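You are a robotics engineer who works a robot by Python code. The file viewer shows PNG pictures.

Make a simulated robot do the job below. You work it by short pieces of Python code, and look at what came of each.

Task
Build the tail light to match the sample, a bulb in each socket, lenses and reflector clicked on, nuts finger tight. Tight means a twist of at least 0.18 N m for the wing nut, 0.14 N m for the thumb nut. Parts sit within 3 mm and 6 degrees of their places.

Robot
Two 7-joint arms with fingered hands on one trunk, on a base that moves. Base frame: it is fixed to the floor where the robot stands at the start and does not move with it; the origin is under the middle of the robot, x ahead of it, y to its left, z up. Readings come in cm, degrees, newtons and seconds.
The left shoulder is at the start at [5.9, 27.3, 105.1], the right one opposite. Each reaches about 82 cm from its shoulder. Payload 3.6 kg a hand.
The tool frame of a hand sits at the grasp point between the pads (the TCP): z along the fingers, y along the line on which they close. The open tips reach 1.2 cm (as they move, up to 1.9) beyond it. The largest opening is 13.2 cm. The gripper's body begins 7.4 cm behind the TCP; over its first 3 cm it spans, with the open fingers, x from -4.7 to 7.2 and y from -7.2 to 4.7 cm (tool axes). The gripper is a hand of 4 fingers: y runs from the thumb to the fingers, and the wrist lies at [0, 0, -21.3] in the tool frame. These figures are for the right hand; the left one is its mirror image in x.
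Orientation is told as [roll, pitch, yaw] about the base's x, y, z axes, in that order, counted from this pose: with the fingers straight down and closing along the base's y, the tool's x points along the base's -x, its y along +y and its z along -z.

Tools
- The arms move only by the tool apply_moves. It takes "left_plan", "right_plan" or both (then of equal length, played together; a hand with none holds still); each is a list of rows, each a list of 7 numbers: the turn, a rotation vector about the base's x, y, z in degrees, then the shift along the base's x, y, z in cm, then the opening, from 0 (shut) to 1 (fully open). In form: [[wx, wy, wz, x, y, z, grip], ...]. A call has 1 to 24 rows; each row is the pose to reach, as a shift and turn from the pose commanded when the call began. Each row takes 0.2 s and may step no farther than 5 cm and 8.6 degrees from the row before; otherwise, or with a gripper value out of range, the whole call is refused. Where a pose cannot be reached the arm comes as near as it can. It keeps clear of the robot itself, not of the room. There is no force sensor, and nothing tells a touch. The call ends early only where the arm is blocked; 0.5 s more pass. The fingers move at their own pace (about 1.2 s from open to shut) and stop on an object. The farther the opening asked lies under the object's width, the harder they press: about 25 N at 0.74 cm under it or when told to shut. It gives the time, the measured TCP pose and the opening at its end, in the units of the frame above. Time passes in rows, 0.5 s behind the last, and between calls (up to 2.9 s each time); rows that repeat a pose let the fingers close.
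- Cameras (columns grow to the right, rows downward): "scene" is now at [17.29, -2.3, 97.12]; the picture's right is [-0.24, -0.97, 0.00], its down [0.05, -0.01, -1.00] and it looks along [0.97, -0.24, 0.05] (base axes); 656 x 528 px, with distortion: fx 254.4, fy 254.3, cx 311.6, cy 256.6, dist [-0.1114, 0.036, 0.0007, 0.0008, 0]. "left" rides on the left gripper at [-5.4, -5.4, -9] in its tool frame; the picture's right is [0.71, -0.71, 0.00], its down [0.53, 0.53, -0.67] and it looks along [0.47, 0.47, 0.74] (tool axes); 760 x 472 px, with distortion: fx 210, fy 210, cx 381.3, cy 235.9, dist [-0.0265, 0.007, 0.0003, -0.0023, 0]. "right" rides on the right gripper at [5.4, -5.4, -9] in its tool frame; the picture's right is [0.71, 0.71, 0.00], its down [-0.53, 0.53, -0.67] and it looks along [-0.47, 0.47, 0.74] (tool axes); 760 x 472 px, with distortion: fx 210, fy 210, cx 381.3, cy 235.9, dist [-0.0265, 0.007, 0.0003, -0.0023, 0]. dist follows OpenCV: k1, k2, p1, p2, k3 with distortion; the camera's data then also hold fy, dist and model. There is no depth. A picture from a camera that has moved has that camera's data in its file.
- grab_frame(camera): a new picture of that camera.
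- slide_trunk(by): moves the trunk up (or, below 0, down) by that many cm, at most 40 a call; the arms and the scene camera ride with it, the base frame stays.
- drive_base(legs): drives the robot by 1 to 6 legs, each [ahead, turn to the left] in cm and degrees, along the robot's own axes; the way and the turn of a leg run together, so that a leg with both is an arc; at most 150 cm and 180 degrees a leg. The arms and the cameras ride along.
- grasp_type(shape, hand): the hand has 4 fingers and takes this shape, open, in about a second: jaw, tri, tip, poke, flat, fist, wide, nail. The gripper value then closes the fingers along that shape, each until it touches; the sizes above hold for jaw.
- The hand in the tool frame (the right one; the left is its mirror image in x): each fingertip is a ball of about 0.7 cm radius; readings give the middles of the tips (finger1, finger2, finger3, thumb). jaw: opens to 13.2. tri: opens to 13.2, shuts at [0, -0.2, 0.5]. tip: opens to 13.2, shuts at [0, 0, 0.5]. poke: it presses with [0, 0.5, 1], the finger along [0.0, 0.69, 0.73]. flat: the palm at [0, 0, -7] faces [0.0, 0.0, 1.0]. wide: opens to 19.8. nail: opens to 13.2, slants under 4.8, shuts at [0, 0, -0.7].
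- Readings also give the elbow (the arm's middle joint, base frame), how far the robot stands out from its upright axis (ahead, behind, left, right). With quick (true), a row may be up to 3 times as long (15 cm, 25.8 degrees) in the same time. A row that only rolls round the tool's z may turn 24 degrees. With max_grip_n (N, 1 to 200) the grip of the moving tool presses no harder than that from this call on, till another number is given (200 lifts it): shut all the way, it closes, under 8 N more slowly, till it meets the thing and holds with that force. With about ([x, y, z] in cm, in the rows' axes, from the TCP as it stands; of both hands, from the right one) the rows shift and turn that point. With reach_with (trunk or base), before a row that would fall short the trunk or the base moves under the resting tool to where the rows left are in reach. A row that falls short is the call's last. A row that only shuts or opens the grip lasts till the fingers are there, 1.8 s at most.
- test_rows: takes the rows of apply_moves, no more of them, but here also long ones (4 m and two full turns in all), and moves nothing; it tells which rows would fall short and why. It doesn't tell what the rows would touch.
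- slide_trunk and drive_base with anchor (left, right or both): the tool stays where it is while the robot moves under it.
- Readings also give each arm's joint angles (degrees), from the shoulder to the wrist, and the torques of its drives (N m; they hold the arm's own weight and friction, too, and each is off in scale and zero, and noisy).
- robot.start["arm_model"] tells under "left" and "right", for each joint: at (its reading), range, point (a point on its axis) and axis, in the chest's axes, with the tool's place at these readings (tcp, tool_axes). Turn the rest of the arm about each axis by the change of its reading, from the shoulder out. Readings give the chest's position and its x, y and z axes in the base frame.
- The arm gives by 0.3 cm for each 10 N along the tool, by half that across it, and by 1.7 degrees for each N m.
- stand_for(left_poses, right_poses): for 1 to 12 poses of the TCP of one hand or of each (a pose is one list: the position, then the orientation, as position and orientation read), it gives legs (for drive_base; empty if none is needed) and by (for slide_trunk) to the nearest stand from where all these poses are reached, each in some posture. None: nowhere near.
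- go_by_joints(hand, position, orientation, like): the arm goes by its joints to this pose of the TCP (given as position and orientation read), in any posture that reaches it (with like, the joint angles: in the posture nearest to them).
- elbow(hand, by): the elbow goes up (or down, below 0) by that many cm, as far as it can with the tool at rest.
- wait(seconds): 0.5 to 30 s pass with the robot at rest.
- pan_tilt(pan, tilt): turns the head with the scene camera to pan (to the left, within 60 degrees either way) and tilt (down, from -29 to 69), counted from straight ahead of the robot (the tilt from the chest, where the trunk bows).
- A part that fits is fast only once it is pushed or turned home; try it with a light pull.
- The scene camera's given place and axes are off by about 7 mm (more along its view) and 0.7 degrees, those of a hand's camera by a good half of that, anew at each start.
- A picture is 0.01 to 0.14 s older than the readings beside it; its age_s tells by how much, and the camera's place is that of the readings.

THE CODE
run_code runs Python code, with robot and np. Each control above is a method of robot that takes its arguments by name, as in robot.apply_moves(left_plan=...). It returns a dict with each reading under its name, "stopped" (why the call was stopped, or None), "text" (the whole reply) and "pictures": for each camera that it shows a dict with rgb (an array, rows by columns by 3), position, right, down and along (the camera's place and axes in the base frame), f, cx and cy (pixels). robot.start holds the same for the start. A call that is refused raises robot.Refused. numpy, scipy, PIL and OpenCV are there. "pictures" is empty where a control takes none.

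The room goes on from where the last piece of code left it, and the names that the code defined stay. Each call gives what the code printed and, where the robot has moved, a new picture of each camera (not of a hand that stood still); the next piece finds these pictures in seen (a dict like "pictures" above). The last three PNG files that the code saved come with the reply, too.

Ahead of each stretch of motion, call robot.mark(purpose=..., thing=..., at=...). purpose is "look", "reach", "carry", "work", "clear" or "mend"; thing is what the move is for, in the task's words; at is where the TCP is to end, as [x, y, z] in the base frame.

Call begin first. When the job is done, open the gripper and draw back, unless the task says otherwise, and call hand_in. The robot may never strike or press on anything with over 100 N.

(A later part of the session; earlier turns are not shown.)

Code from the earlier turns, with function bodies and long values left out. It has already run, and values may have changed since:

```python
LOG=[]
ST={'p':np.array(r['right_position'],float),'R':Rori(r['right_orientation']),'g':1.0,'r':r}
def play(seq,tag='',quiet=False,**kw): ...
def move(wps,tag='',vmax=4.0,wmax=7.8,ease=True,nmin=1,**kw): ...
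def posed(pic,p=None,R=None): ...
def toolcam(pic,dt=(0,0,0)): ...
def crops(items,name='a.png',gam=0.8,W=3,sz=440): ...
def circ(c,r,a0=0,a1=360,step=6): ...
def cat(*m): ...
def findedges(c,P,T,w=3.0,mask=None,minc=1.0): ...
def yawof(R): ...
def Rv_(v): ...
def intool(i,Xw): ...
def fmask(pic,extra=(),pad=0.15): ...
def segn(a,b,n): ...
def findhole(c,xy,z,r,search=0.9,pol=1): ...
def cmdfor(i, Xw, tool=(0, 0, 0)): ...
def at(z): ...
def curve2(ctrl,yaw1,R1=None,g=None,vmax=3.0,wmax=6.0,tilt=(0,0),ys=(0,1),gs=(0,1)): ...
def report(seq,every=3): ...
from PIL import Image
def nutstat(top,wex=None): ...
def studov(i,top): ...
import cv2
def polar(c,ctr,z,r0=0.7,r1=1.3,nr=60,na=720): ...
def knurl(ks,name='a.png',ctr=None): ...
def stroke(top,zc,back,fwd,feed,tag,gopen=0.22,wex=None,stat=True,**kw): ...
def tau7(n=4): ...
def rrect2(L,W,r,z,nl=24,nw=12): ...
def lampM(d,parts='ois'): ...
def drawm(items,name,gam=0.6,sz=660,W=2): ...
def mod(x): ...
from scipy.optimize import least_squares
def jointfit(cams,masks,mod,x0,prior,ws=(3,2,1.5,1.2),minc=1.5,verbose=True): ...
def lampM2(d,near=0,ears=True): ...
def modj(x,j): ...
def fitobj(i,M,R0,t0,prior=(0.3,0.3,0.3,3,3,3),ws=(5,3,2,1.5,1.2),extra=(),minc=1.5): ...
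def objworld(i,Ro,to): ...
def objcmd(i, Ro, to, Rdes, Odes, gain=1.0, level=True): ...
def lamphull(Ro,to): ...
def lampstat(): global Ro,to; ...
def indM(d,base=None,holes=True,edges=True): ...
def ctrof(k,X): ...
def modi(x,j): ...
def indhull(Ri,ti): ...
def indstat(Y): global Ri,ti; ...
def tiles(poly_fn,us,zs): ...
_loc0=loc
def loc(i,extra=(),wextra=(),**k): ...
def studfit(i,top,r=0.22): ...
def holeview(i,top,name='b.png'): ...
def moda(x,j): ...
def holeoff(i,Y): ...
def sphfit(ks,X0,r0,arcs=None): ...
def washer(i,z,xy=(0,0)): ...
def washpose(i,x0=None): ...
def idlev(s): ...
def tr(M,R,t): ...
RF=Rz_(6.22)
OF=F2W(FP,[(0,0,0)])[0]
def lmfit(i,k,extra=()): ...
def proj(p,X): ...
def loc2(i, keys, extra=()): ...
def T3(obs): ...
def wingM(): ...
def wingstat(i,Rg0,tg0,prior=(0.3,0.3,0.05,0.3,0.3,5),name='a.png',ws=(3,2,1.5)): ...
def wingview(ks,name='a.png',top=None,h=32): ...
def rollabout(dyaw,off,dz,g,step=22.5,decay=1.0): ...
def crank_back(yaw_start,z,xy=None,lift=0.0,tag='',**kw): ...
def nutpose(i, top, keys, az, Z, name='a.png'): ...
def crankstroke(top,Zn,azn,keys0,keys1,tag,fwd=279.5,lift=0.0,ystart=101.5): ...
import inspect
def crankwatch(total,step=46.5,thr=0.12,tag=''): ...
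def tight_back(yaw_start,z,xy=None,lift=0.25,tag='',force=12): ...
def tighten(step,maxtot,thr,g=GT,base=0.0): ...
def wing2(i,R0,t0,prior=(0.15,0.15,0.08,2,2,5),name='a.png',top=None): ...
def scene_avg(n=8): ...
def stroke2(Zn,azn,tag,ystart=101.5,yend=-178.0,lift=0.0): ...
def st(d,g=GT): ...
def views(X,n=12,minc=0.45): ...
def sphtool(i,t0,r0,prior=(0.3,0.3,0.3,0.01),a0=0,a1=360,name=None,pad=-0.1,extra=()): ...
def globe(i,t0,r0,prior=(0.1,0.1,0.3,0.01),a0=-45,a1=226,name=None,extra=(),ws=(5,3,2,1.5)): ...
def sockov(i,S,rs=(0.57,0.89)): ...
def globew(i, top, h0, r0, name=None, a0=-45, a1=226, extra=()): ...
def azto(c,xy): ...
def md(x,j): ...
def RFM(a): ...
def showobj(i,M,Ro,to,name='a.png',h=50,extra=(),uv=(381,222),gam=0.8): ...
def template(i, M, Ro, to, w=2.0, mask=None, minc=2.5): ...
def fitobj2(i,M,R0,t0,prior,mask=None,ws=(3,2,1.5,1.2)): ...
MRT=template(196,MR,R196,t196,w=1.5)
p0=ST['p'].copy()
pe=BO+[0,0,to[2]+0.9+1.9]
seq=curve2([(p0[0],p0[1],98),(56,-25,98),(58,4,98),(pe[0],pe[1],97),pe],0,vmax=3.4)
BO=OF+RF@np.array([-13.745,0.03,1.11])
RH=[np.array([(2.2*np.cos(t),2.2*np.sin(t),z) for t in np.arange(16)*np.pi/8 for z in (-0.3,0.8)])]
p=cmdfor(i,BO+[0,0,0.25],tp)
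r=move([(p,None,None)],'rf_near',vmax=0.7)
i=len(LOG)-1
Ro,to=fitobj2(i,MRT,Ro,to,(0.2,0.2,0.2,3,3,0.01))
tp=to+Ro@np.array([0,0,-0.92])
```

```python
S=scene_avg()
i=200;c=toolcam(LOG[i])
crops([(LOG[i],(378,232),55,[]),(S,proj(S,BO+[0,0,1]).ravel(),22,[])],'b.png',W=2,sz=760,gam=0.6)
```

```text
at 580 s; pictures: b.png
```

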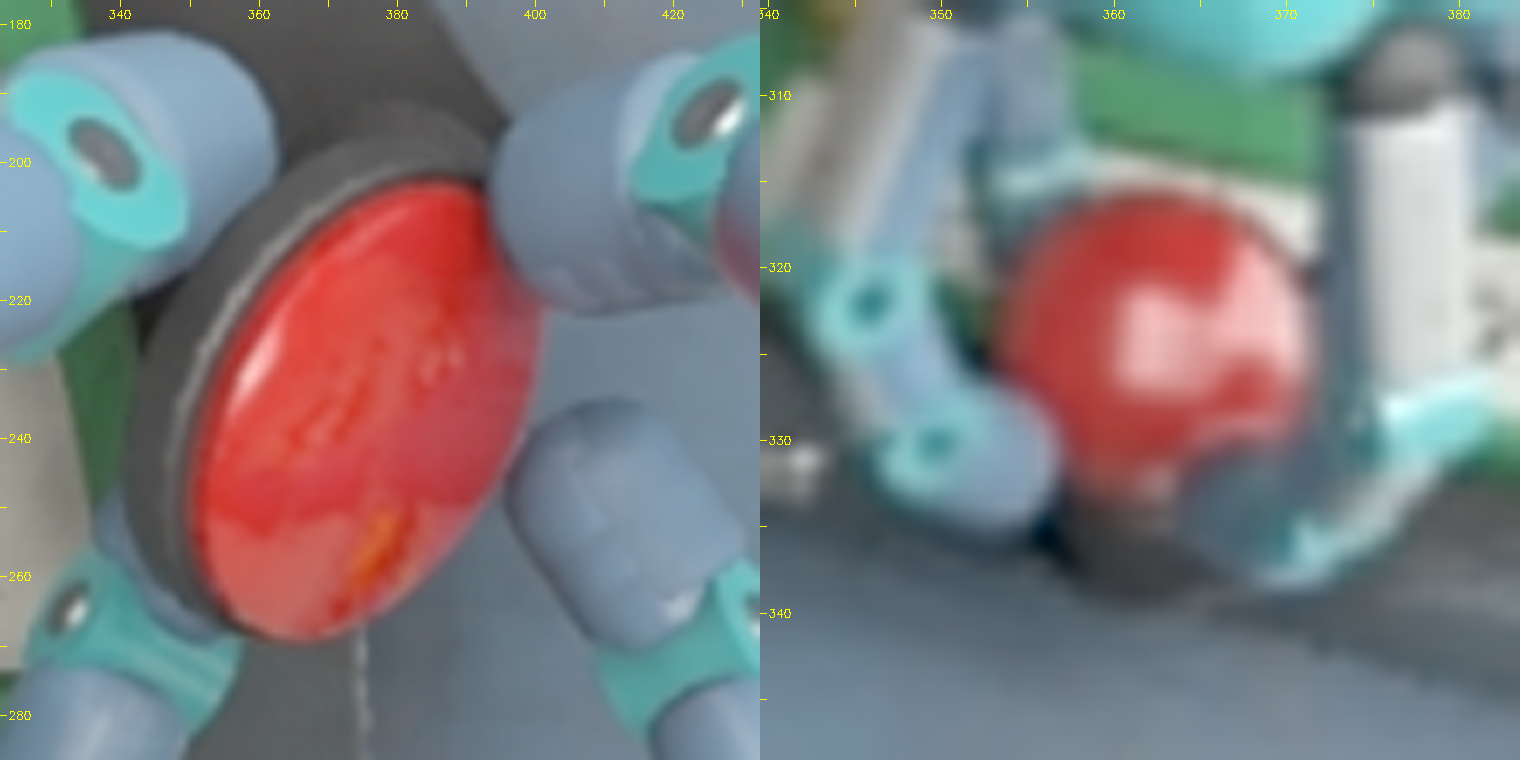

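```python
from scipy.spatial import cKDTree
redb=np.array([(385,203),(375,206),(366,214),(358,225),(353,236),(350.5,248),(351,258),(356,266.5)],float)   # grey/red boundary
far=np.array([(366,269),(376,266),(385,259),(393,249),(398,238),(401,227)],float)
bot=np.array([(378,196),(369,200),(360,207),(352,216),(345,228),(341,241),(340.5,252),(343,260)],float)
def ringpts(R,t,r,z): return circ((0,0,z),r,0,360,0.5)[0]@R.T+t
def pose(x): return Rv_([x[3],x[4],0])@np.diag([1,-1,-1.]),x[:3]
def res(x):
    R,t=pose(x);o=[]
    for pts_,r_,z in ((redb,1.88,0.47),(far,1.94,0.67),(bot,2.08,0)):
        o.append(cKDTree(proj(c,ringpts(R,t,r_,z))).query(pts_)[0])
    return np.concatenate(o)
best=None
for rx in (-30,0,30):
    for ry in (-30,0,30):
        s=least_squares(res,[-0.3,-0.3,0.3,rx,ry],x_scale=[.1,.1,.1,3,3])
        R_,t_=pose(s.x);print(round(s.cost,2),s.x.round(2),'up axis',R_[:,2].round(2))
        if best is None or s.cost<best.cost: best=s
Rt,tt=pose(best.x)
print('peg tip',tt+Rt@[0,0,-0.92],'lowest rim',ringpts(Rt,tt,2.08,0)[ringpts(Rt,tt,2.08,0)[:,2].argmax()])
for tip in LOG[i]['r']['right_fingertips']:
    q=Rt.T@(np.array(tip)-tt);print(tip,'rho %.2f h %.2f'%(np.hypot(q[0],q[1]),q[2]))
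crops([(LOG[i],(378,232),55,[proj(c,np.vstack([ringpts(Rt,tt,1.88,.47)[::8],ringpts(Rt,tt,2.08,0)[::8]]))])],'a.png',W=1,sz=760,gam=0.6)
```

```text
255.11 [ -0.65   0.1    0.29 -62.1  -14.25] up axis [ 0.2  -0.87 -0.44]
255.11 [ -0.65   0.1    0.29 -62.1  -14.25] up axis [ 0.2  -0.87 -0.44]
255.09 [ -0.67   0.11   0.32 -61.82 -14.4 ] up axis [ 0.2  -0.87 -0.45]
2.7 [ -0.34  -0.48  -0.13  32.37 -35.31] up axis [ 0.55  0.5  -0.67]
2.71 [ -0.36  -0.47  -0.12  32.3  -35.53] up axis [ 0.55  0.5  -0.67]
2.71 [ -0.36  -0.47  -0.12  32.3  -35.53] up axis [ 0.55  0.5  -0.67]
2.71 [ -0.36  -0.47  -0.12  32.3  -35.53] up axis [ 0.55  0.5  -0.67]
2.71 [ -0.36  -0.47  -0.12  32.3  -35.53] up axis [ 0.55  0.5  -0.67]
2.71 [ -0.36  -0.47  -0.12  32.27 -35.52] up axis [ 0.55  0.5  -0.67]
peg tip [-0.84 -0.94  0.48] lowest rim [0.69 0.46 1.41]
[1.78, 0.04, 0.25] rho 1.88 h 1.16
[-0.03, 2.17, 0.28] rho 2.41 h 1.22
[-1.84, -0.01, 0.09] rho 1.41 h -0.74
[0.04, -2.26, 0.4] rho 1.58 h -1.05
at 580 s; pictures: a.png
```

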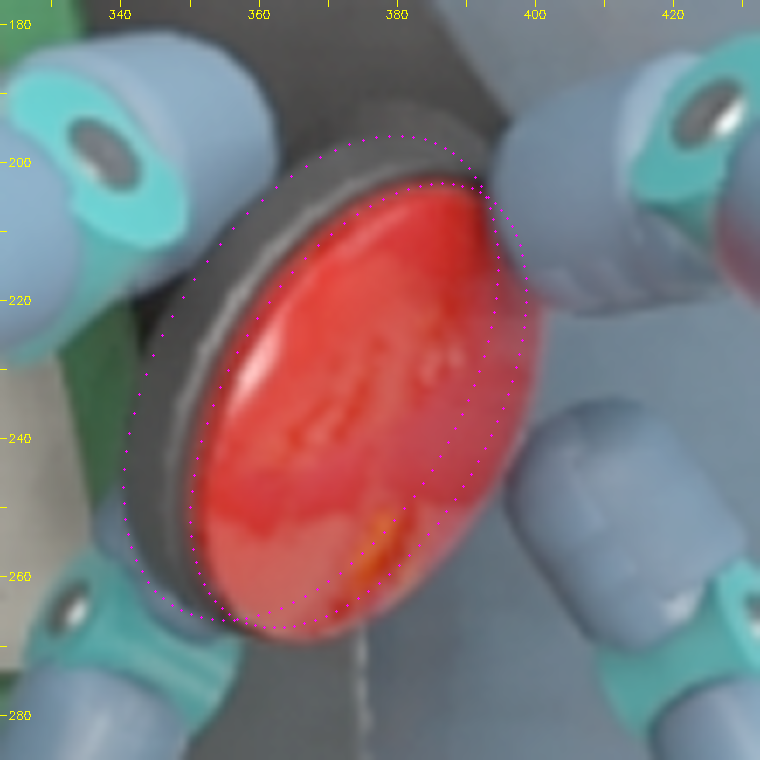

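```python
f=robot.grab_frame(camera='right')['pictures']['right']
print('diff to last',np.abs(f['rgb'][190:275,335:410].astype(float)-LOG[200]['rgb'][190:275,335:410]).mean())
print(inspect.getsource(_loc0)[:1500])
def orthoF(i,Xr,Yr,Z,s=40):
    xs=np.arange(Xr[1],Xr[0],-1/s);ys=np.arange(Yr[1],Yr[0],-1/s);X,Y=np.meshgrid(xs,ys,indexing='ij')
    P=np.c_[X.ravel(),Y.ravel(),np.full(X.size,Z)]@RF.T+OF
    uv=proj(posed(LOG[i]),P).reshape(X.shape+(2,)).astype(np.float32)
    return cv2.remap(LOG[i]['rgb'],uv[...,0],uv[...,1],cv2.INTER_CUBIC)
ims=[orthoF(k,(-17,-3),(-9,4),0.6) for k in (189,199,200)]
ims=[(255*(m/255.)**0.7).astype(np.uint8) for m in ims]
for m in ims:
    for X in range(-17,-2):
        for Y in range(-9,5): cv2.circle(m,(int((4-Y)*40),int((-3-X)*40)),1,(255,0,255),-1)
Image.fromarray(np.hstack(ims)).save('a.png')
```

```text
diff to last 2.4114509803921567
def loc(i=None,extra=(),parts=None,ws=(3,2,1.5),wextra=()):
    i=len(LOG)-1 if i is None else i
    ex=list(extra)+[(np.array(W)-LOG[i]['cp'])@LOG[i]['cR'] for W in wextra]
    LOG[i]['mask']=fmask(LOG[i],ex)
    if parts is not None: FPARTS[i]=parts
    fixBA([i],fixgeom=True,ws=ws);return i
at 580 s; pictures: a.png
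```

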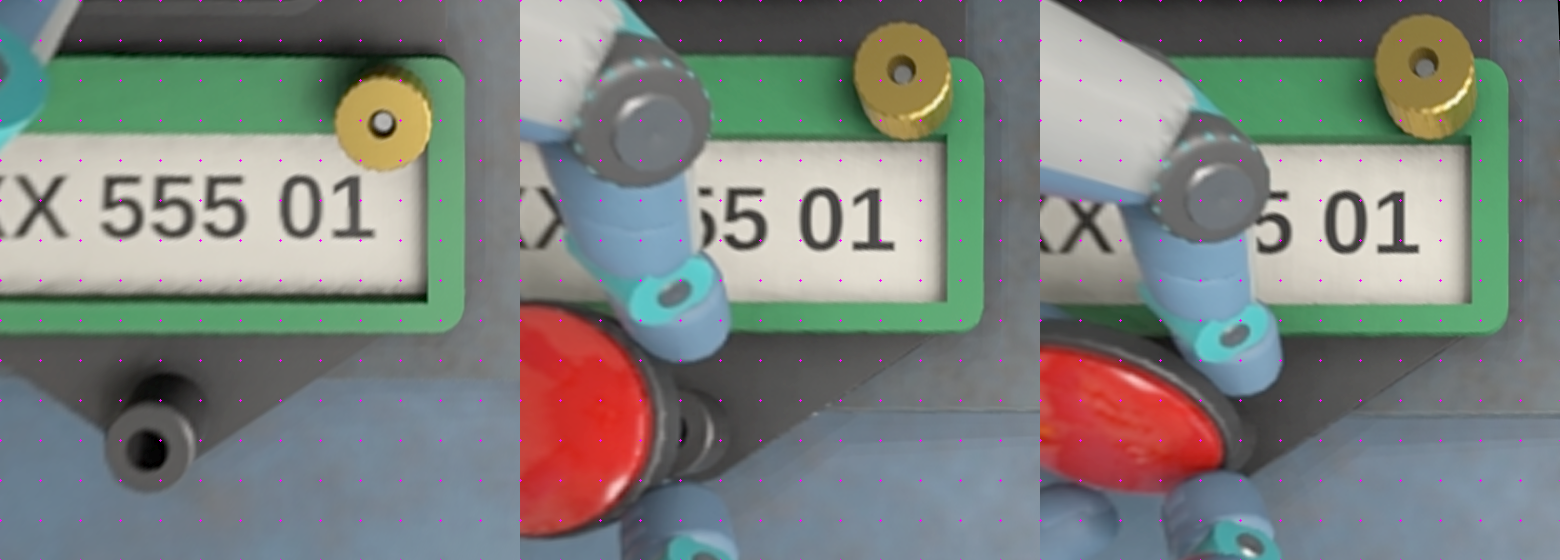

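```python
print(ST['p'],yawof(ST['R']),ST['g'],len(LOG))
FE=cat(segn((-11.26,-7.0,0.6),(-11.26,-2.9,0.6),22),segn((-10.55,-6.4,0.6),(-10.55,-2.9,0.6),18),
       segn((-10.7,-7.58,0.6),(-5.0,-7.58,0.6),28),segn((-10.3,-6.68,0.6),(-7.0,-6.68,0.6),16),segn((-4.45,-4.0,0.6),(-4.45,-0.5,0.6),16))
def wtemplate(i,M,w=2.0):
    R_=LOG[i]['eR'].T@RF;t_=LOG[i]['eR'].T@(OF-LOG[i]['ep'])
    return template(i,M,R_,t_,w=w,mask=fmask(LOG[i],RH))
FET=wtemplate(199,FE);print(len(FET[0]))
def locF(i,extra=(),apply=True,prior=(0.15,0.15,0.1)):
    c=posed(LOG[i]);M=tr(FET,RF,OF)
    x,sd=jointfit([c],[fmask(LOG[i],extra)],lambda x,j:(M[0]-x,M[1]),np.zeros(3),prior,ws=(4,3,2,1.5))
    if apply: LOG[i]['ep']=LOG[i]['ep']+x
    print('  locF',i,'shift',x.round(3),'sd',sd.round(3),'ep-cmd',(LOG[i]['ep']-LOG[i]['cp0']).round(2));return x
for k in (189,193,199): locF(k,apply=False)
locF(200,RH)
print('boss in tool',intool(200,BO))
```

```text
[66.34  6.93 92.41] 51.199999999999996 0.28 201
98
  mad/inl/n [(0.14, 1.0, 98)]
  locF 189 shift [-0.03  0.02 -0.07] sd [0.01 0.   0.02] ep-cmd [ 0.04  0.03 -0.03]
  mad/inl/n [(0.16, 0.97, 95)]
  locF 193 shift [-0.04  0.02 -0.1 ] sd [0.01 0.   0.01] ep-cmd [-0.01  0.07  0.05]
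  mad/inl/n [(0.01, 1.0, 98)]
  locF 199 shift [ 0.  0. -0.] sd [0.   0.   0.01] ep-cmd [0.23 0.09 0.04]
  mad/inl/n [(0.16, 0.94, 98)]
  locF 200 shift [0.03 0.12 0.  ] sd [0.01 0.   0.01] ep-cmd [0.04 0.07 0.06]
boss in tool [-0.12 -0.17  1.66]
at 580 s; pictures: none, as the robot has not moved
```

```python
def lowedge(Rt,tt,L=0.9,r=0.45):
    P=ringpts(Rt,tt,r,-L);return P[P[:,2].argmax()]
e=lowedge(Rt,tt);print(e)
robot.mark(purpose='mend',thing='reflector',at=[65.6,6.8,91.75])
p=cmdfor(200,BO,(e[0],e[1],1.02));print(p-ST['p'])
p0=ST['p'].copy();R=ST['R'].copy()
seq=[(np.r_[p0[:2]+0.5*(p-p0)[:2],p0[2]],R,0.28),(np.r_[p[:2],p0[2]-0.15],R,0.28),(np.r_[p[:2],p[2]+0.22],R,0.28),(p,R,0.28)]
r=play(seq,'rf_m1',max_grip_n=2.5);print(r['right_fingertips'])
i=len(LOG)-1
RH2=[np.array([(2.9*np.cos(t)-0.3,2.9*np.sin(t)-0.3,z) for t in np.arange(16)*np.pi/8 for z in (-0.8,0.8)])]
locF(i,RH2)
def tiltfit(i,Rt,tt,name='a.png',prior=(0.3,0.3,0.3,8,8,0.01),ws=(5,3,2,1.5)):
    c=toolcam(LOG[i]);v=Rt.T@(c['position']-tt);a=np.degrees(np.arctan2(v[1],v[0]))
    M=cat(circ((0,0,0),2.08,a-80,a+81,5),circ((0,0,0.47),1.88,a-80,a+81,5),circ((0,0,0.67),1.94,a+110,a+251,5))
    R_,t_=fitobj2(i,M,Rt,tt,prior,ws=ws)
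    print('  tilt %.1f'%np.degrees(np.arccos(-R_[2,2])),'up',R_[:,2].round(2),'low peg edge',lowedge(R_,t_).round(2),'peg tip',(t_+R_@[0,0,-0.9]).round(2),'boss',intool(i,BO).round(2))
    if name: showobj(i,M,R_,t_,name=name,h=60,uv=(376,228),extra=[sockov(i,BO,(0.51,1.08)),ringpts(R_,t_,0.45,-0.9)[::30]],gam=0.6)
    return R_,t_
Rt,tt=tiltfit(i,Rt,tt)
```

```text
[-0.61 -0.73  0.8 ]
[-0.74 -0.02 -0.64]
t 581.7 stop None pos [65.53, 6.77, 92.09] ori [0.1, -0.1, 51.1] open 3.59 jaw
   q [45.3, 87.2, -105.1, 104.6, 69.1, -29.7, -13.5] tau [5.53, 9.61, 2.47, 0.71, 0.0, -0.09, -0.02] elb [71.42, -5.66, 138.8] chest [13.16, -16.28, 139.29]
   err [-0.07 -0.14  0.33] [ 0.14  0.02 -0.1 ] pic 201
[[2.37, 0.05, 0.44], [-0.03, 2.4, 0.55], [-2.39, -0.01, 0.51], [-0.01, -2.54, 0.52]]
  mad/inl/n [(0.19, 0.93, 98)]
  locF 201 shift [-0.04  0.1   0.08] sd [0.01 0.   0.01] ep-cmd [-0.01  0.06  0.12]
  mad/inl/n [(0.51, 0.54, 56)]
  obj t [-0.59 -0.12  0.47] axis tilt in tool [-25.58 -22.92] sd [0.03 0.03 0.04 0.75 0.63 0.01]
  tilt 36.8 up [ 0.45  0.4  -0.8 ] low peg edge [-0.72 -0.24  1.46] peg tip [-0.99 -0.48  1.19] boss [-0.64 -0.76  1.08]
at 582 s; pictures: scene, right, a.png
```

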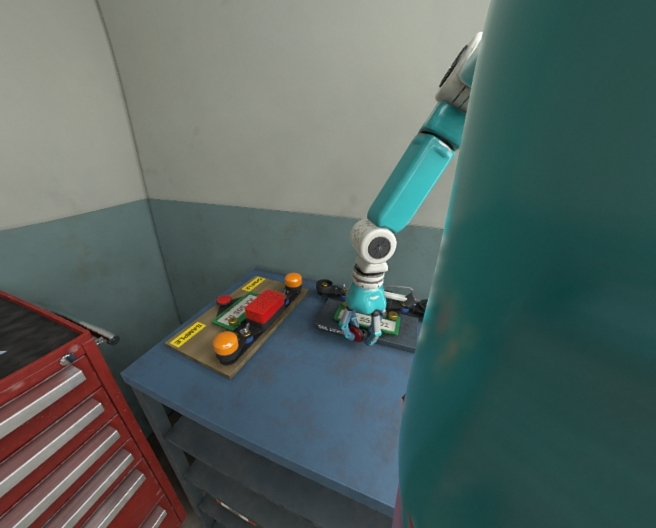

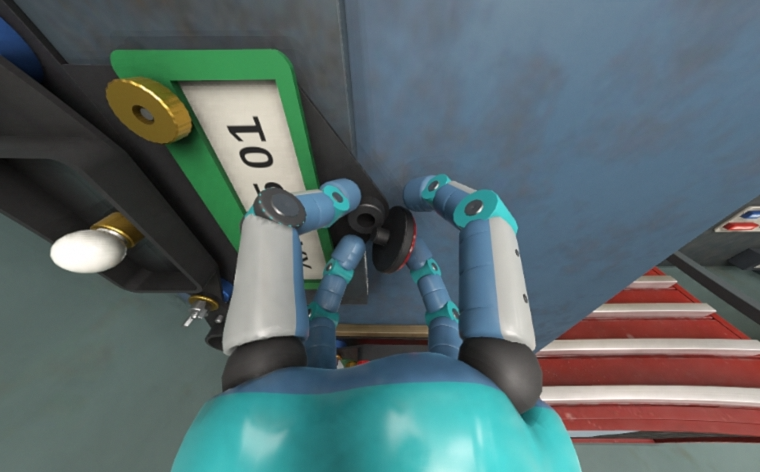

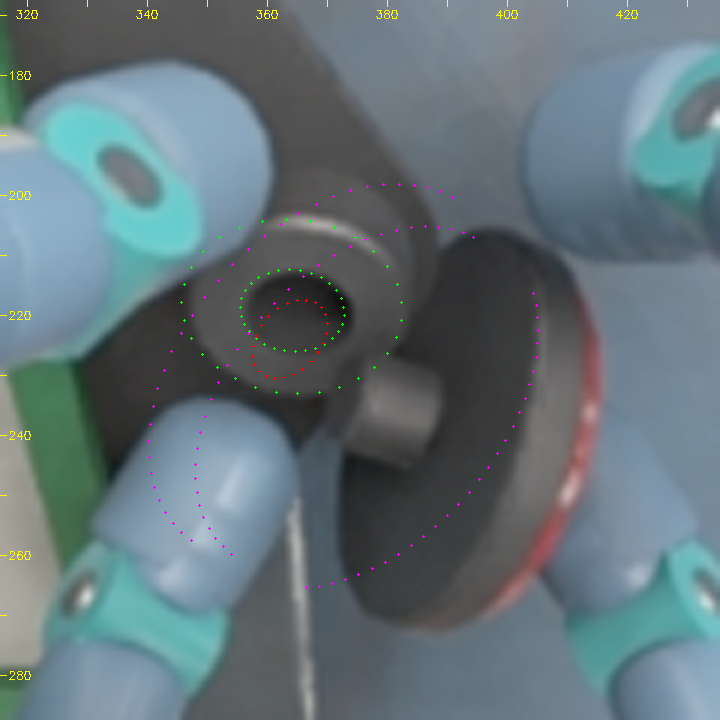

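```python
S=scene_avg()
i=201;c=toolcam(LOG[i])
crops([(LOG[i],(390,236),45,[]),(S,proj(S,BO+[-1.5,0,0]).ravel(),22,[])],'b.png',W=2,sz=800,gam=0.5)
```

```text
at 582 s; pictures: b.png
```

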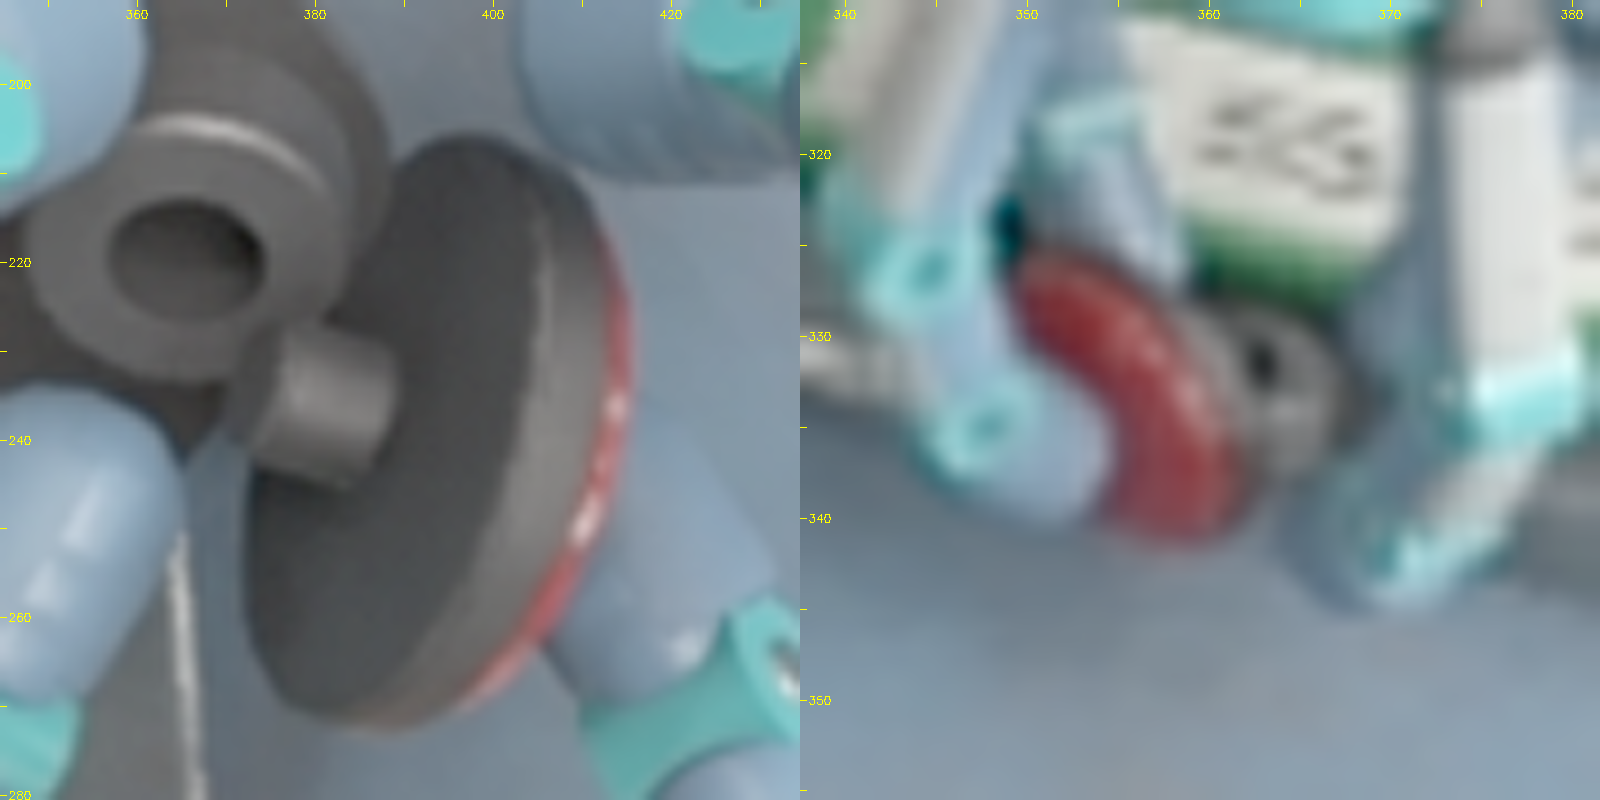

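```python
und=np.array([(397,205.7),(392,207),(388.5,211),(372.5,243),(372,252),(373,262),(377,269.5),(382,271.5),(390,265),(397,254),(402,241),(405,227),(405.5,217),(403,209)],float)
redo=np.array([(415,222),(415.7,230),(414.5,243),(411.5,253),(405,264),(398,270)],float)
root=np.array([(389,234),(388,239),(385,244.5),(387,229)],float)
tipo=np.array([(369.3,236),(370.5,240.5),(374,228)],float)
def pose3(x): return Rv_(x[3:5].tolist()+[0])@np.diag([1,-1,-1.]),x[:3]
def res(x):
    R_,t_=pose3(x);o=[]
    for pts_,r_,z in ((und,2.08,0),(redo,1.94,0.67),(root,x[5],0),(tipo,x[5],-x[6])):
        o.append(cKDTree(proj(c,ringpts(R_,t_,r_,z))).query(pts_)[0])
    return np.concatenate(o+[[(x[5]-.45)*5,(x[6]-.9)*3]])
sols=[]
for ang in (70,100,130):
    for az in (30,50,70,90):
        rv=ang*np.array([np.sin(np.radians(az)),-np.cos(np.radians(az))])
        s=least_squares(res,[-0.3,0.8,1.2,rv[0],rv[1],.45,.9],x_scale=[.1,.1,.1,3,3,.05,.05]);sols.append(s)
sols.sort(key=lambda s:s.cost)
for s in sols[:5]: print(round(s.cost,2),s.x.round(2),pose3(s.x)[0][:,2].round(2))
Rt,tt=pose3(sols[0].x);PR,PL=sols[0].x[5:7]
Rw,tw=objworld(i,Rt,tt);Rf_=RF.T@Rw;tf=RF.T@(tw-OF)
print('fixture frame: centre',tf.round(2),'up',Rf_[:,2].round(2),'peg tip',(tf-PL*Rf_[:,2]).round(2))
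for z in (0,0.47):
    P=ringpts(Rf_,tf,2.08,z);print('lowest',P[P[:,2].argmin()].round(2),'highest',P[P[:,2].argmax()].round(2))
for tip in LOG[i]['r']['right_fingertips']:
    q=Rt.T@(np.array(tip)-tt);print(tip,'rho %.2f h %.2f'%(np.hypot(q[0],q[1]),q[2]),(RF.T@(LOG[i]['ep']+LOG[i]['eR']@tip-OF)).round(2))
crops([(LOG[i],(390,236),45,[proj(c,np.vstack([ringpts(Rt,tt,1.94,.67)[::8],ringpts(Rt,tt,2.08,0)[::8],ringpts(Rt,tt,PR,0)[::24],ringpts(Rt,tt,PR,-PL)[::24]]))]),
       (S,proj(S,BO+[-1.5,0,0]).ravel(),22,[proj(S,ringpts(Rw,tw,1.94,.67)[::16]),proj(S,circ(BO,0.51,0,360,20)[0])])],'a.png',W=2,sz=700,gam=0.6)
```

```text
14.71 [ -0.36   0.85   0.5   90.54 -29.26   0.44   0.92] [0.31 0.95 0.09]
14.71 [ -0.36   0.85   0.5   90.54 -29.26   0.44   0.92] [0.31 0.95 0.09]
14.71 [ -0.36   0.85   0.5   90.56 -29.28   0.44   0.92] [0.31 0.95 0.09]
14.72 [ -0.36   0.85   0.5   90.61 -29.31   0.44   0.92] [0.31 0.95 0.09]
14.72 [ -0.36   0.85   0.5   90.6  -29.37   0.44   0.92] [0.31 0.95 0.09]
fixture frame: centre [-15.08   0.96   1.7 ] up [-0.89  0.45 -0.09] peg tip [-14.27   0.54   1.78]
lowest [-14.92   0.88  -0.37] highest [-15.25   1.05   3.77]
lowest [-15.33   1.09  -0.42] highest [-15.66   1.26   3.73]
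[2.37, 0.05, 0.44] rho 2.84 h 0.07 [-16.45  -1.53   1.75]
[-0.03, 2.4, 0.55] rho 0.19 h 1.58 [-16.41   1.83   1.65]
[-2.39, -0.01, 0.51] rho 1.68 h -1.43 [-13.04   1.79   1.69]
[-0.01, -2.54, 0.52] rho 1.40 h -3.10 [-12.93  -1.68   1.67]
at 582 s; pictures: a.png
```

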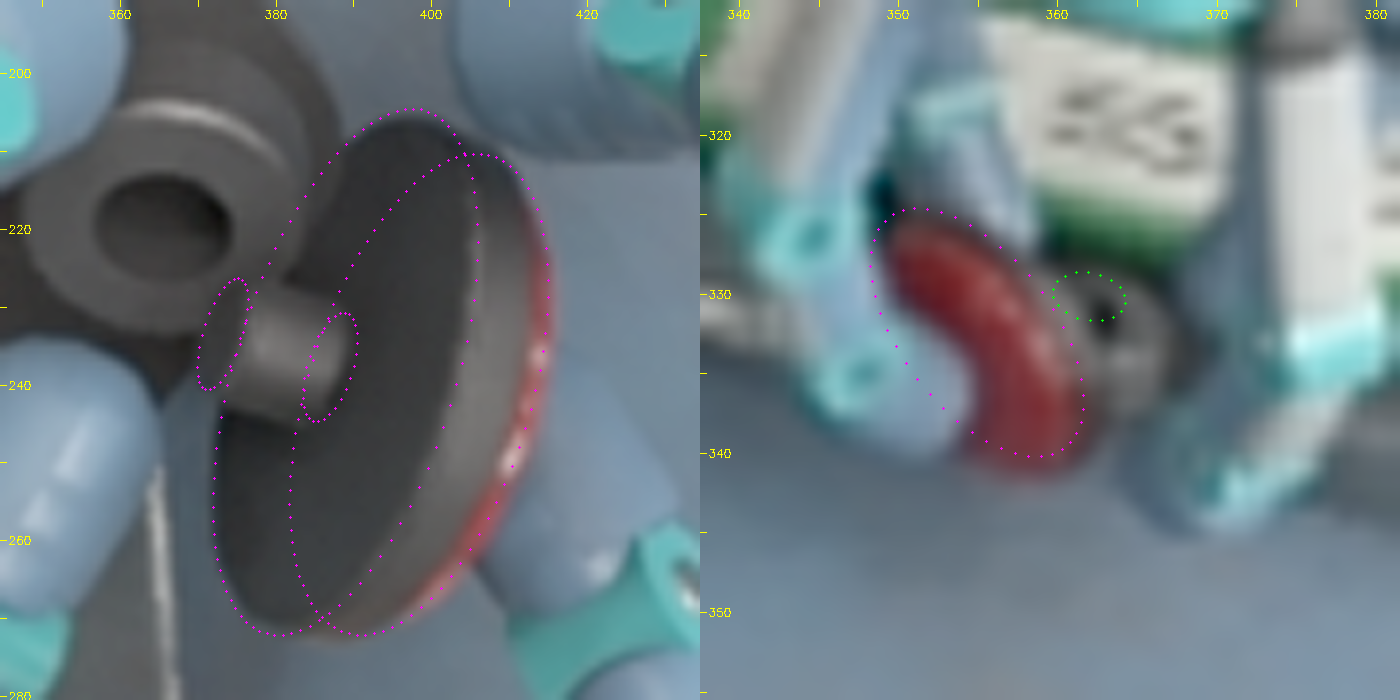

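```python
nF=np.array([0.829,-0.56,0]);nW=RF@nF
P201=ST['p'].copy();R=ST['R'].copy()
def fpath(pts_): return [(P201+nW*(3.22-a)+[0,0,Z-1.62],R,0.28) for a,Z in pts_]
seq=fpath([(3.14,1.85),(3.04,2.12),(2.92,2.38),(2.76,2.6),(2.55,2.78),(2.3,2.92),(2.05,3.02),(1.85,3.08)])
r=play(seq,'rf_m2');print(r['right_fingertips'])
i=len(LOG)-1
RH3=[np.array([(2.4*np.cos(t),2.4*np.sin(t)+0.8,z) for t in np.arange(16)*np.pi/8 for z in (-0.3,3.5)])]
locF(i,RH3)
S=scene_avg()
crops([(LOG[i],(385,215),60,[proj(toolcam(LOG[i]),sockov(i,BO,(0.51,1.08)))]),(S,proj(S,BO+[-0.5,0,0.5]).ravel(),22,[])],'b.png',W=2,sz=760,gam=0.55)
```

```text
t 583.8 stop None pos [66.92, 6.16, 93.44] ori [0.1, -0.1, 51.1] open 3.57 jaw
   q [45.9, 90.6, -105.3, 105.9, 72.1, -29.5, -17.6] tau [4.95, 9.44, 2.52, 0.68, 0.07, -0.03, -0.06] elb [71.81, -6.8, 140.5] chest [13.16, -16.27, 139.29]
   err [ 0.11 -0.11  0.22] [ 0.14  0.02 -0.1 ] pic 202
[[2.5, 0.02, 0.61], [-0.01, 2.56, 0.46], [-2.5, 0.05, 0.53], [-0.01, -2.54, 0.52]]
  mad/inl/n [(0.2, 0.94, 95)]
  locF 202 shift [-0.03  0.09  0.06] sd [0.01 0.   0.02] ep-cmd [0.04 0.07 0.08]
at 584 s; pictures: scene, right, b.png
```

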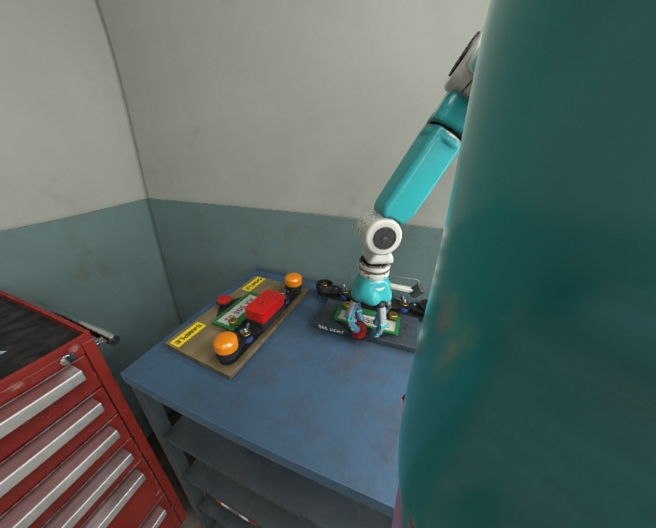

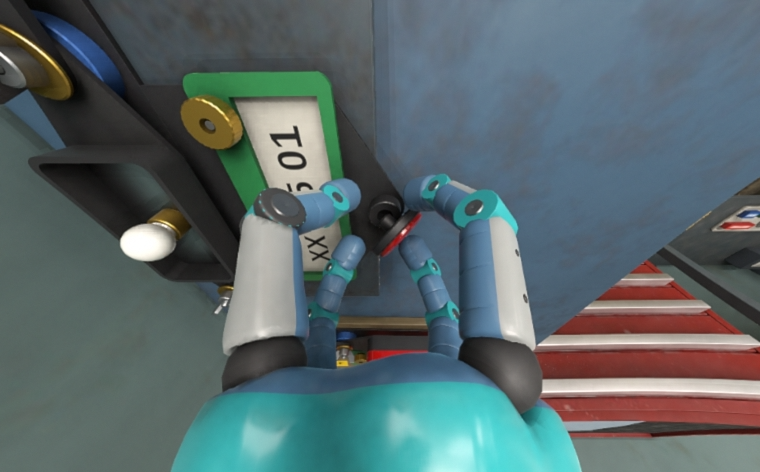

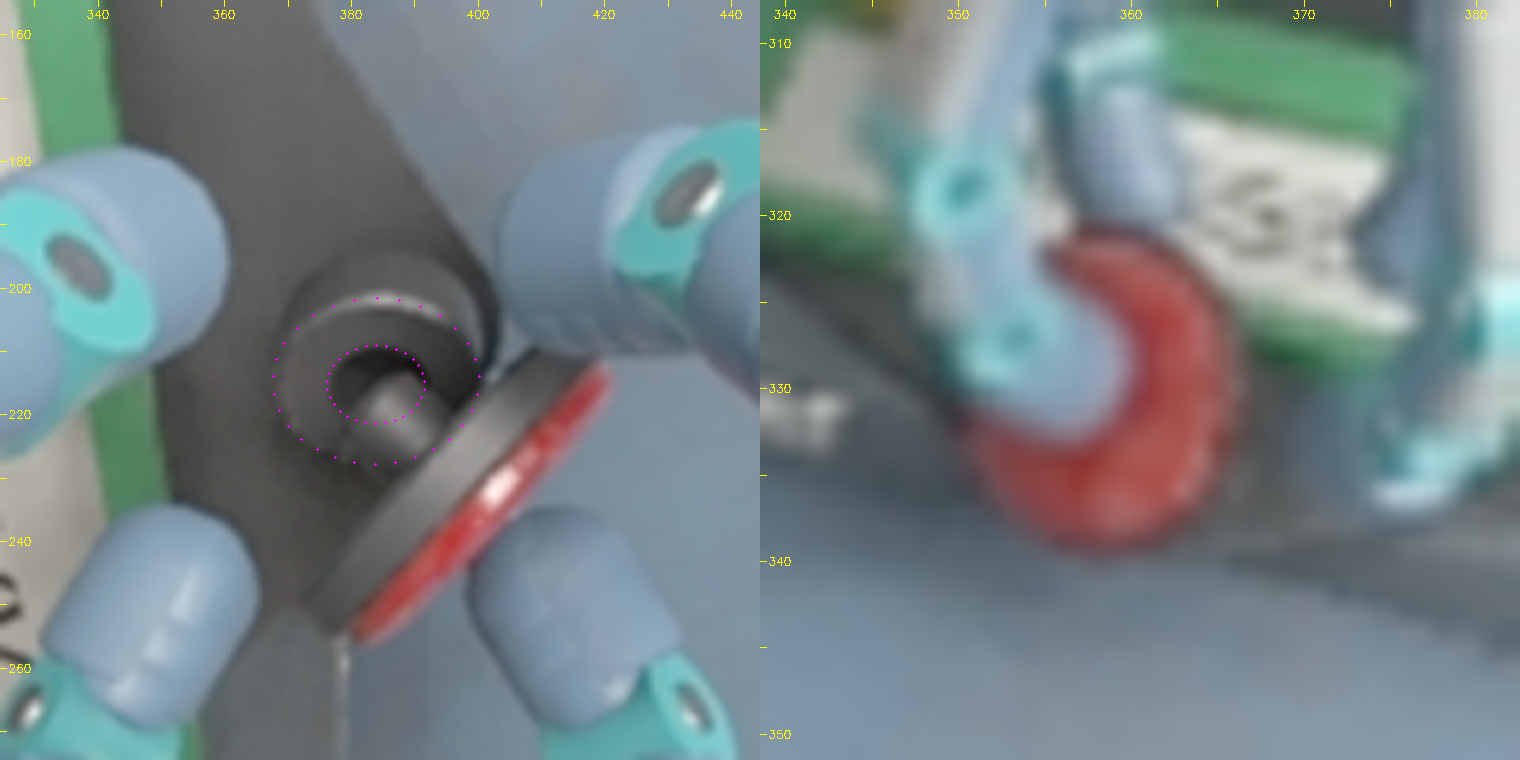

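```python
def silmodel(Rt,tt,c,peg=True):
    v=Rt.T@(c['position']-tt);a=np.degrees(np.arctan2(v[1],v[0]))
    M=[circ((0,0,0),2.08,a-80,a+81,6),circ((0,0,0.47),1.9,a-70,a+71,6),circ((0,0,0.67),1.94,a+100,a+261,6)]
    if peg:
        for sg in (-1,1):
            b=np.radians(a+sg*88);M.append(segn((.44*np.cos(b),.44*np.sin(b),-0.25),(.44*np.cos(b),.44*np.sin(b),-0.75),4))
    return cat(*M)
def guess(i,phi,n=nF):
    ph=np.radians(phi);up_=-n*np.sin(ph)+np.array([0,0,np.cos(ph)]);hi=n*np.cos(ph)+np.array([0,0,np.sin(ph)])
    Rf_=np.c_[hi,np.cross(up_,hi),up_];u=0.44+0.57*np.cos(ph)
    tf=RF.T@(BO-OF)-n*1.08+hi*u
    return LOG[i]['eR'].T@RF@Rf_,intool(i,OF+RF@tf)
def rfstate(i,phis,name='a.png',peg=True):
    c=toolcam(LOG[i]);m=fmask(LOG[i],pad=-0.15);best=None
    for phi in phis:
        R0,t0=guess(i,phi);M=silmodel(R0,t0,c,peg)
        def md(x,j): return tr(M,R0@Rv_([x[3],x[4],0]),x[:3])
        x,sd=jointfit([c],[m],md,np.r_[t0,0,0],[.15,.15,.15,6,6],ws=(5,3,2,1.5),verbose=False)
        P,T=md(x,0);E,n,ok,g=findedges(c,P,T,1.2,m,1.5);e=np.abs(((proj(c,P[ok])-E[ok])*n[ok]).sum(1));sc=(e<0.6).sum()
        if best is None or sc>best[0]: best=(sc,R0@Rv_([x[3],x[4],0]),x[:3],P,len(P))
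    sc,R_,t_,P,npt=best
    Rw,tw=objworld(i,R_,t_);Rf_=RF.T@Rw;tf=RF.T@(tw-BO);mF=np.array([-nF[1],nF[0],0])
    al=lambda v:np.array([-v@nF,v@mF,v[2]]).round(2)
    print('score',sc,'/',npt,'tilt %.1f'%np.degrees(np.arccos(Rf_[2,2])),'centre(a,l,h)',al(tf),'up',al(Rf_[:,2]),'peg tip',al(tf-0.92*Rf_[:,2]))
    for tip in LOG[i]['r']['right_fingertips']:
        q=R_.T@(np.array(tip)-t_);print('  finger',al(RF.T@(LOG[i]['ep']+LOG[i]['eR']@tip-BO)),'in disc',q.round(2))
    crops([(LOG[i],(388,220),50,[proj(c,P),proj(c,sockov(i,BO,(0.51,1.08)))])],name,W=1,sz=720,gam=0.55)
    return R_,t_
Rt,tt=rfstate(202,(55,60,65,70,75))
```

```text
score 53 / 86 tilt 62.9 centre(a,l,h) [ 0.19 -0.58  1.59] up [0.89 0.01 0.46] peg tip [-0.63 -0.6   1.17]
  finger [-0.04 -2.91  1.89] in disc [ 0.37 -2.33 -0.1 ]
  finger [1.97 0.04 2.04] in disc [-0.41  0.6   1.8 ]
  finger [-0.97  2.    1.97] in disc [ 0.87  2.6  -0.82]
  finger [-3.04 -0.94  1.97] in disc [ 1.82 -0.32 -2.7 ]
at 584 s; pictures: a.png
```

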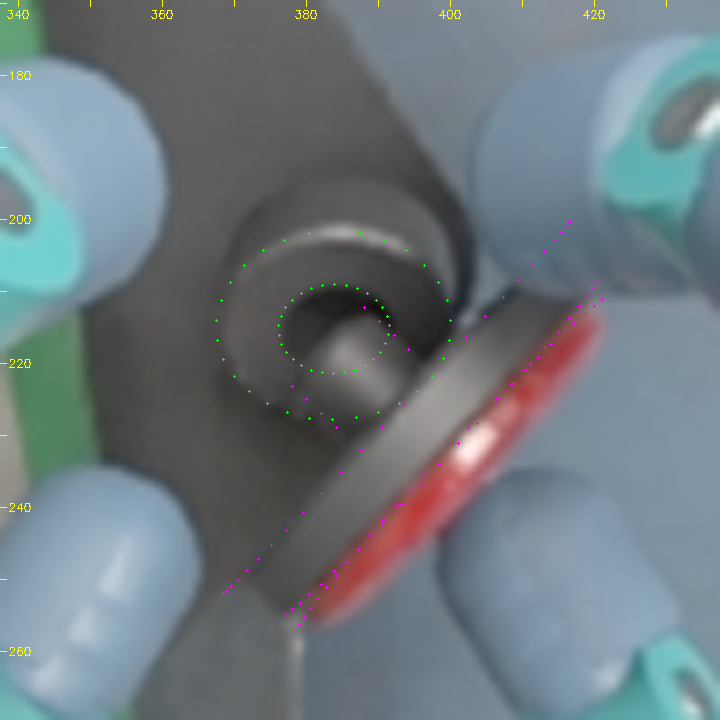

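```python
def showguess(i,phis,name='a.png',uv=(392,222),h=40):
    c=toolcam(LOG[i]);it=[]
    for phi in phis:
        R_,t_=guess(i,phi)
        it.append((LOG[i],uv,h,[proj(c,np.vstack([ringpts(R_,t_,2.08,0)[::12],ringpts(R_,t_,1.94,.67)[::12]])),proj(c,np.vstack([ringpts(R_,t_,.44,0)[::30],ringpts(R_,t_,.44,-.92)[::30]]))]))
    crops(it,name,W=len(it),sz=560,gam=0.55)
showguess(202,(58,64,70))
```

```text
at 584 s; pictures: a.png
```

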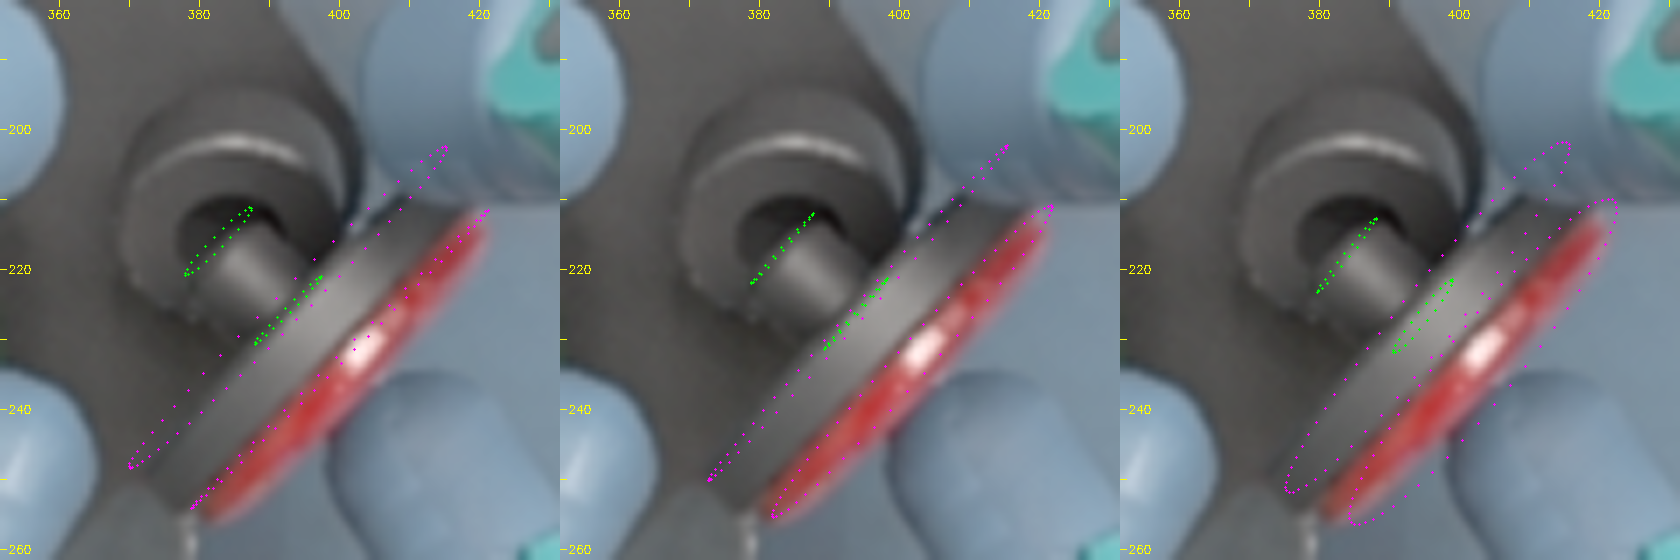

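```python
seq=fpath([(1.6,3.14),(1.35,3.17),(1.1,3.17),(0.85,3.14),(0.6,3.08)])
r=play(seq,'rf_m3');print(r['right_fingertips'])
i=len(LOG)-1
RH4=[(circ(BO+[0,0,z],2.5,0,360,20)[0]-LOG[i]['ep'])@LOG[i]['eR'] for z in (0,1.5)];RH4=[np.vstack(RH4)]
locF(i,RH4)
S=scene_avg()
crops([(LOG[i],(395,215),60,[proj(toolcam(LOG[i]),sockov(i,BO,(0.51,2.08)))]),(S,proj(S,BO+[0,0,0.5]).ravel(),22,[])],'b.png',W=2,sz=760,gam=0.55)
```

```text
t 585.3 stop None pos [67.85, 5.67, 93.74] ori [0.3, -0.3, 51.0] open 3.63 jaw
   q [45.5, 91.7, -105.7, 104.9, 74.7, -28.1, -21.2] tau [3.52, 10.24, 1.17, -0.58, -0.04, -0.58, -0.06] elb [72.01, -7.12, 140.62] chest [13.12, -16.27, 139.29]
   err [-0.06 -0.02  0.52] [ 0.42  0.05 -0.2 ] pic 203
[[2.5, 0.02, 0.61], [-0.02, 2.93, 0.5], [-2.5, 0.05, 0.53], [-0.01, -2.54, 0.52]]
  mad/inl/n [(0.14, 0.98, 61)]
  locF 203 shift [ 0.02 -0.12  0.06] sd [0.01 0.01 0.02] ep-cmd [ 0.02 -0.07  0.22]
at 585 s; pictures: scene, right, b.png
```

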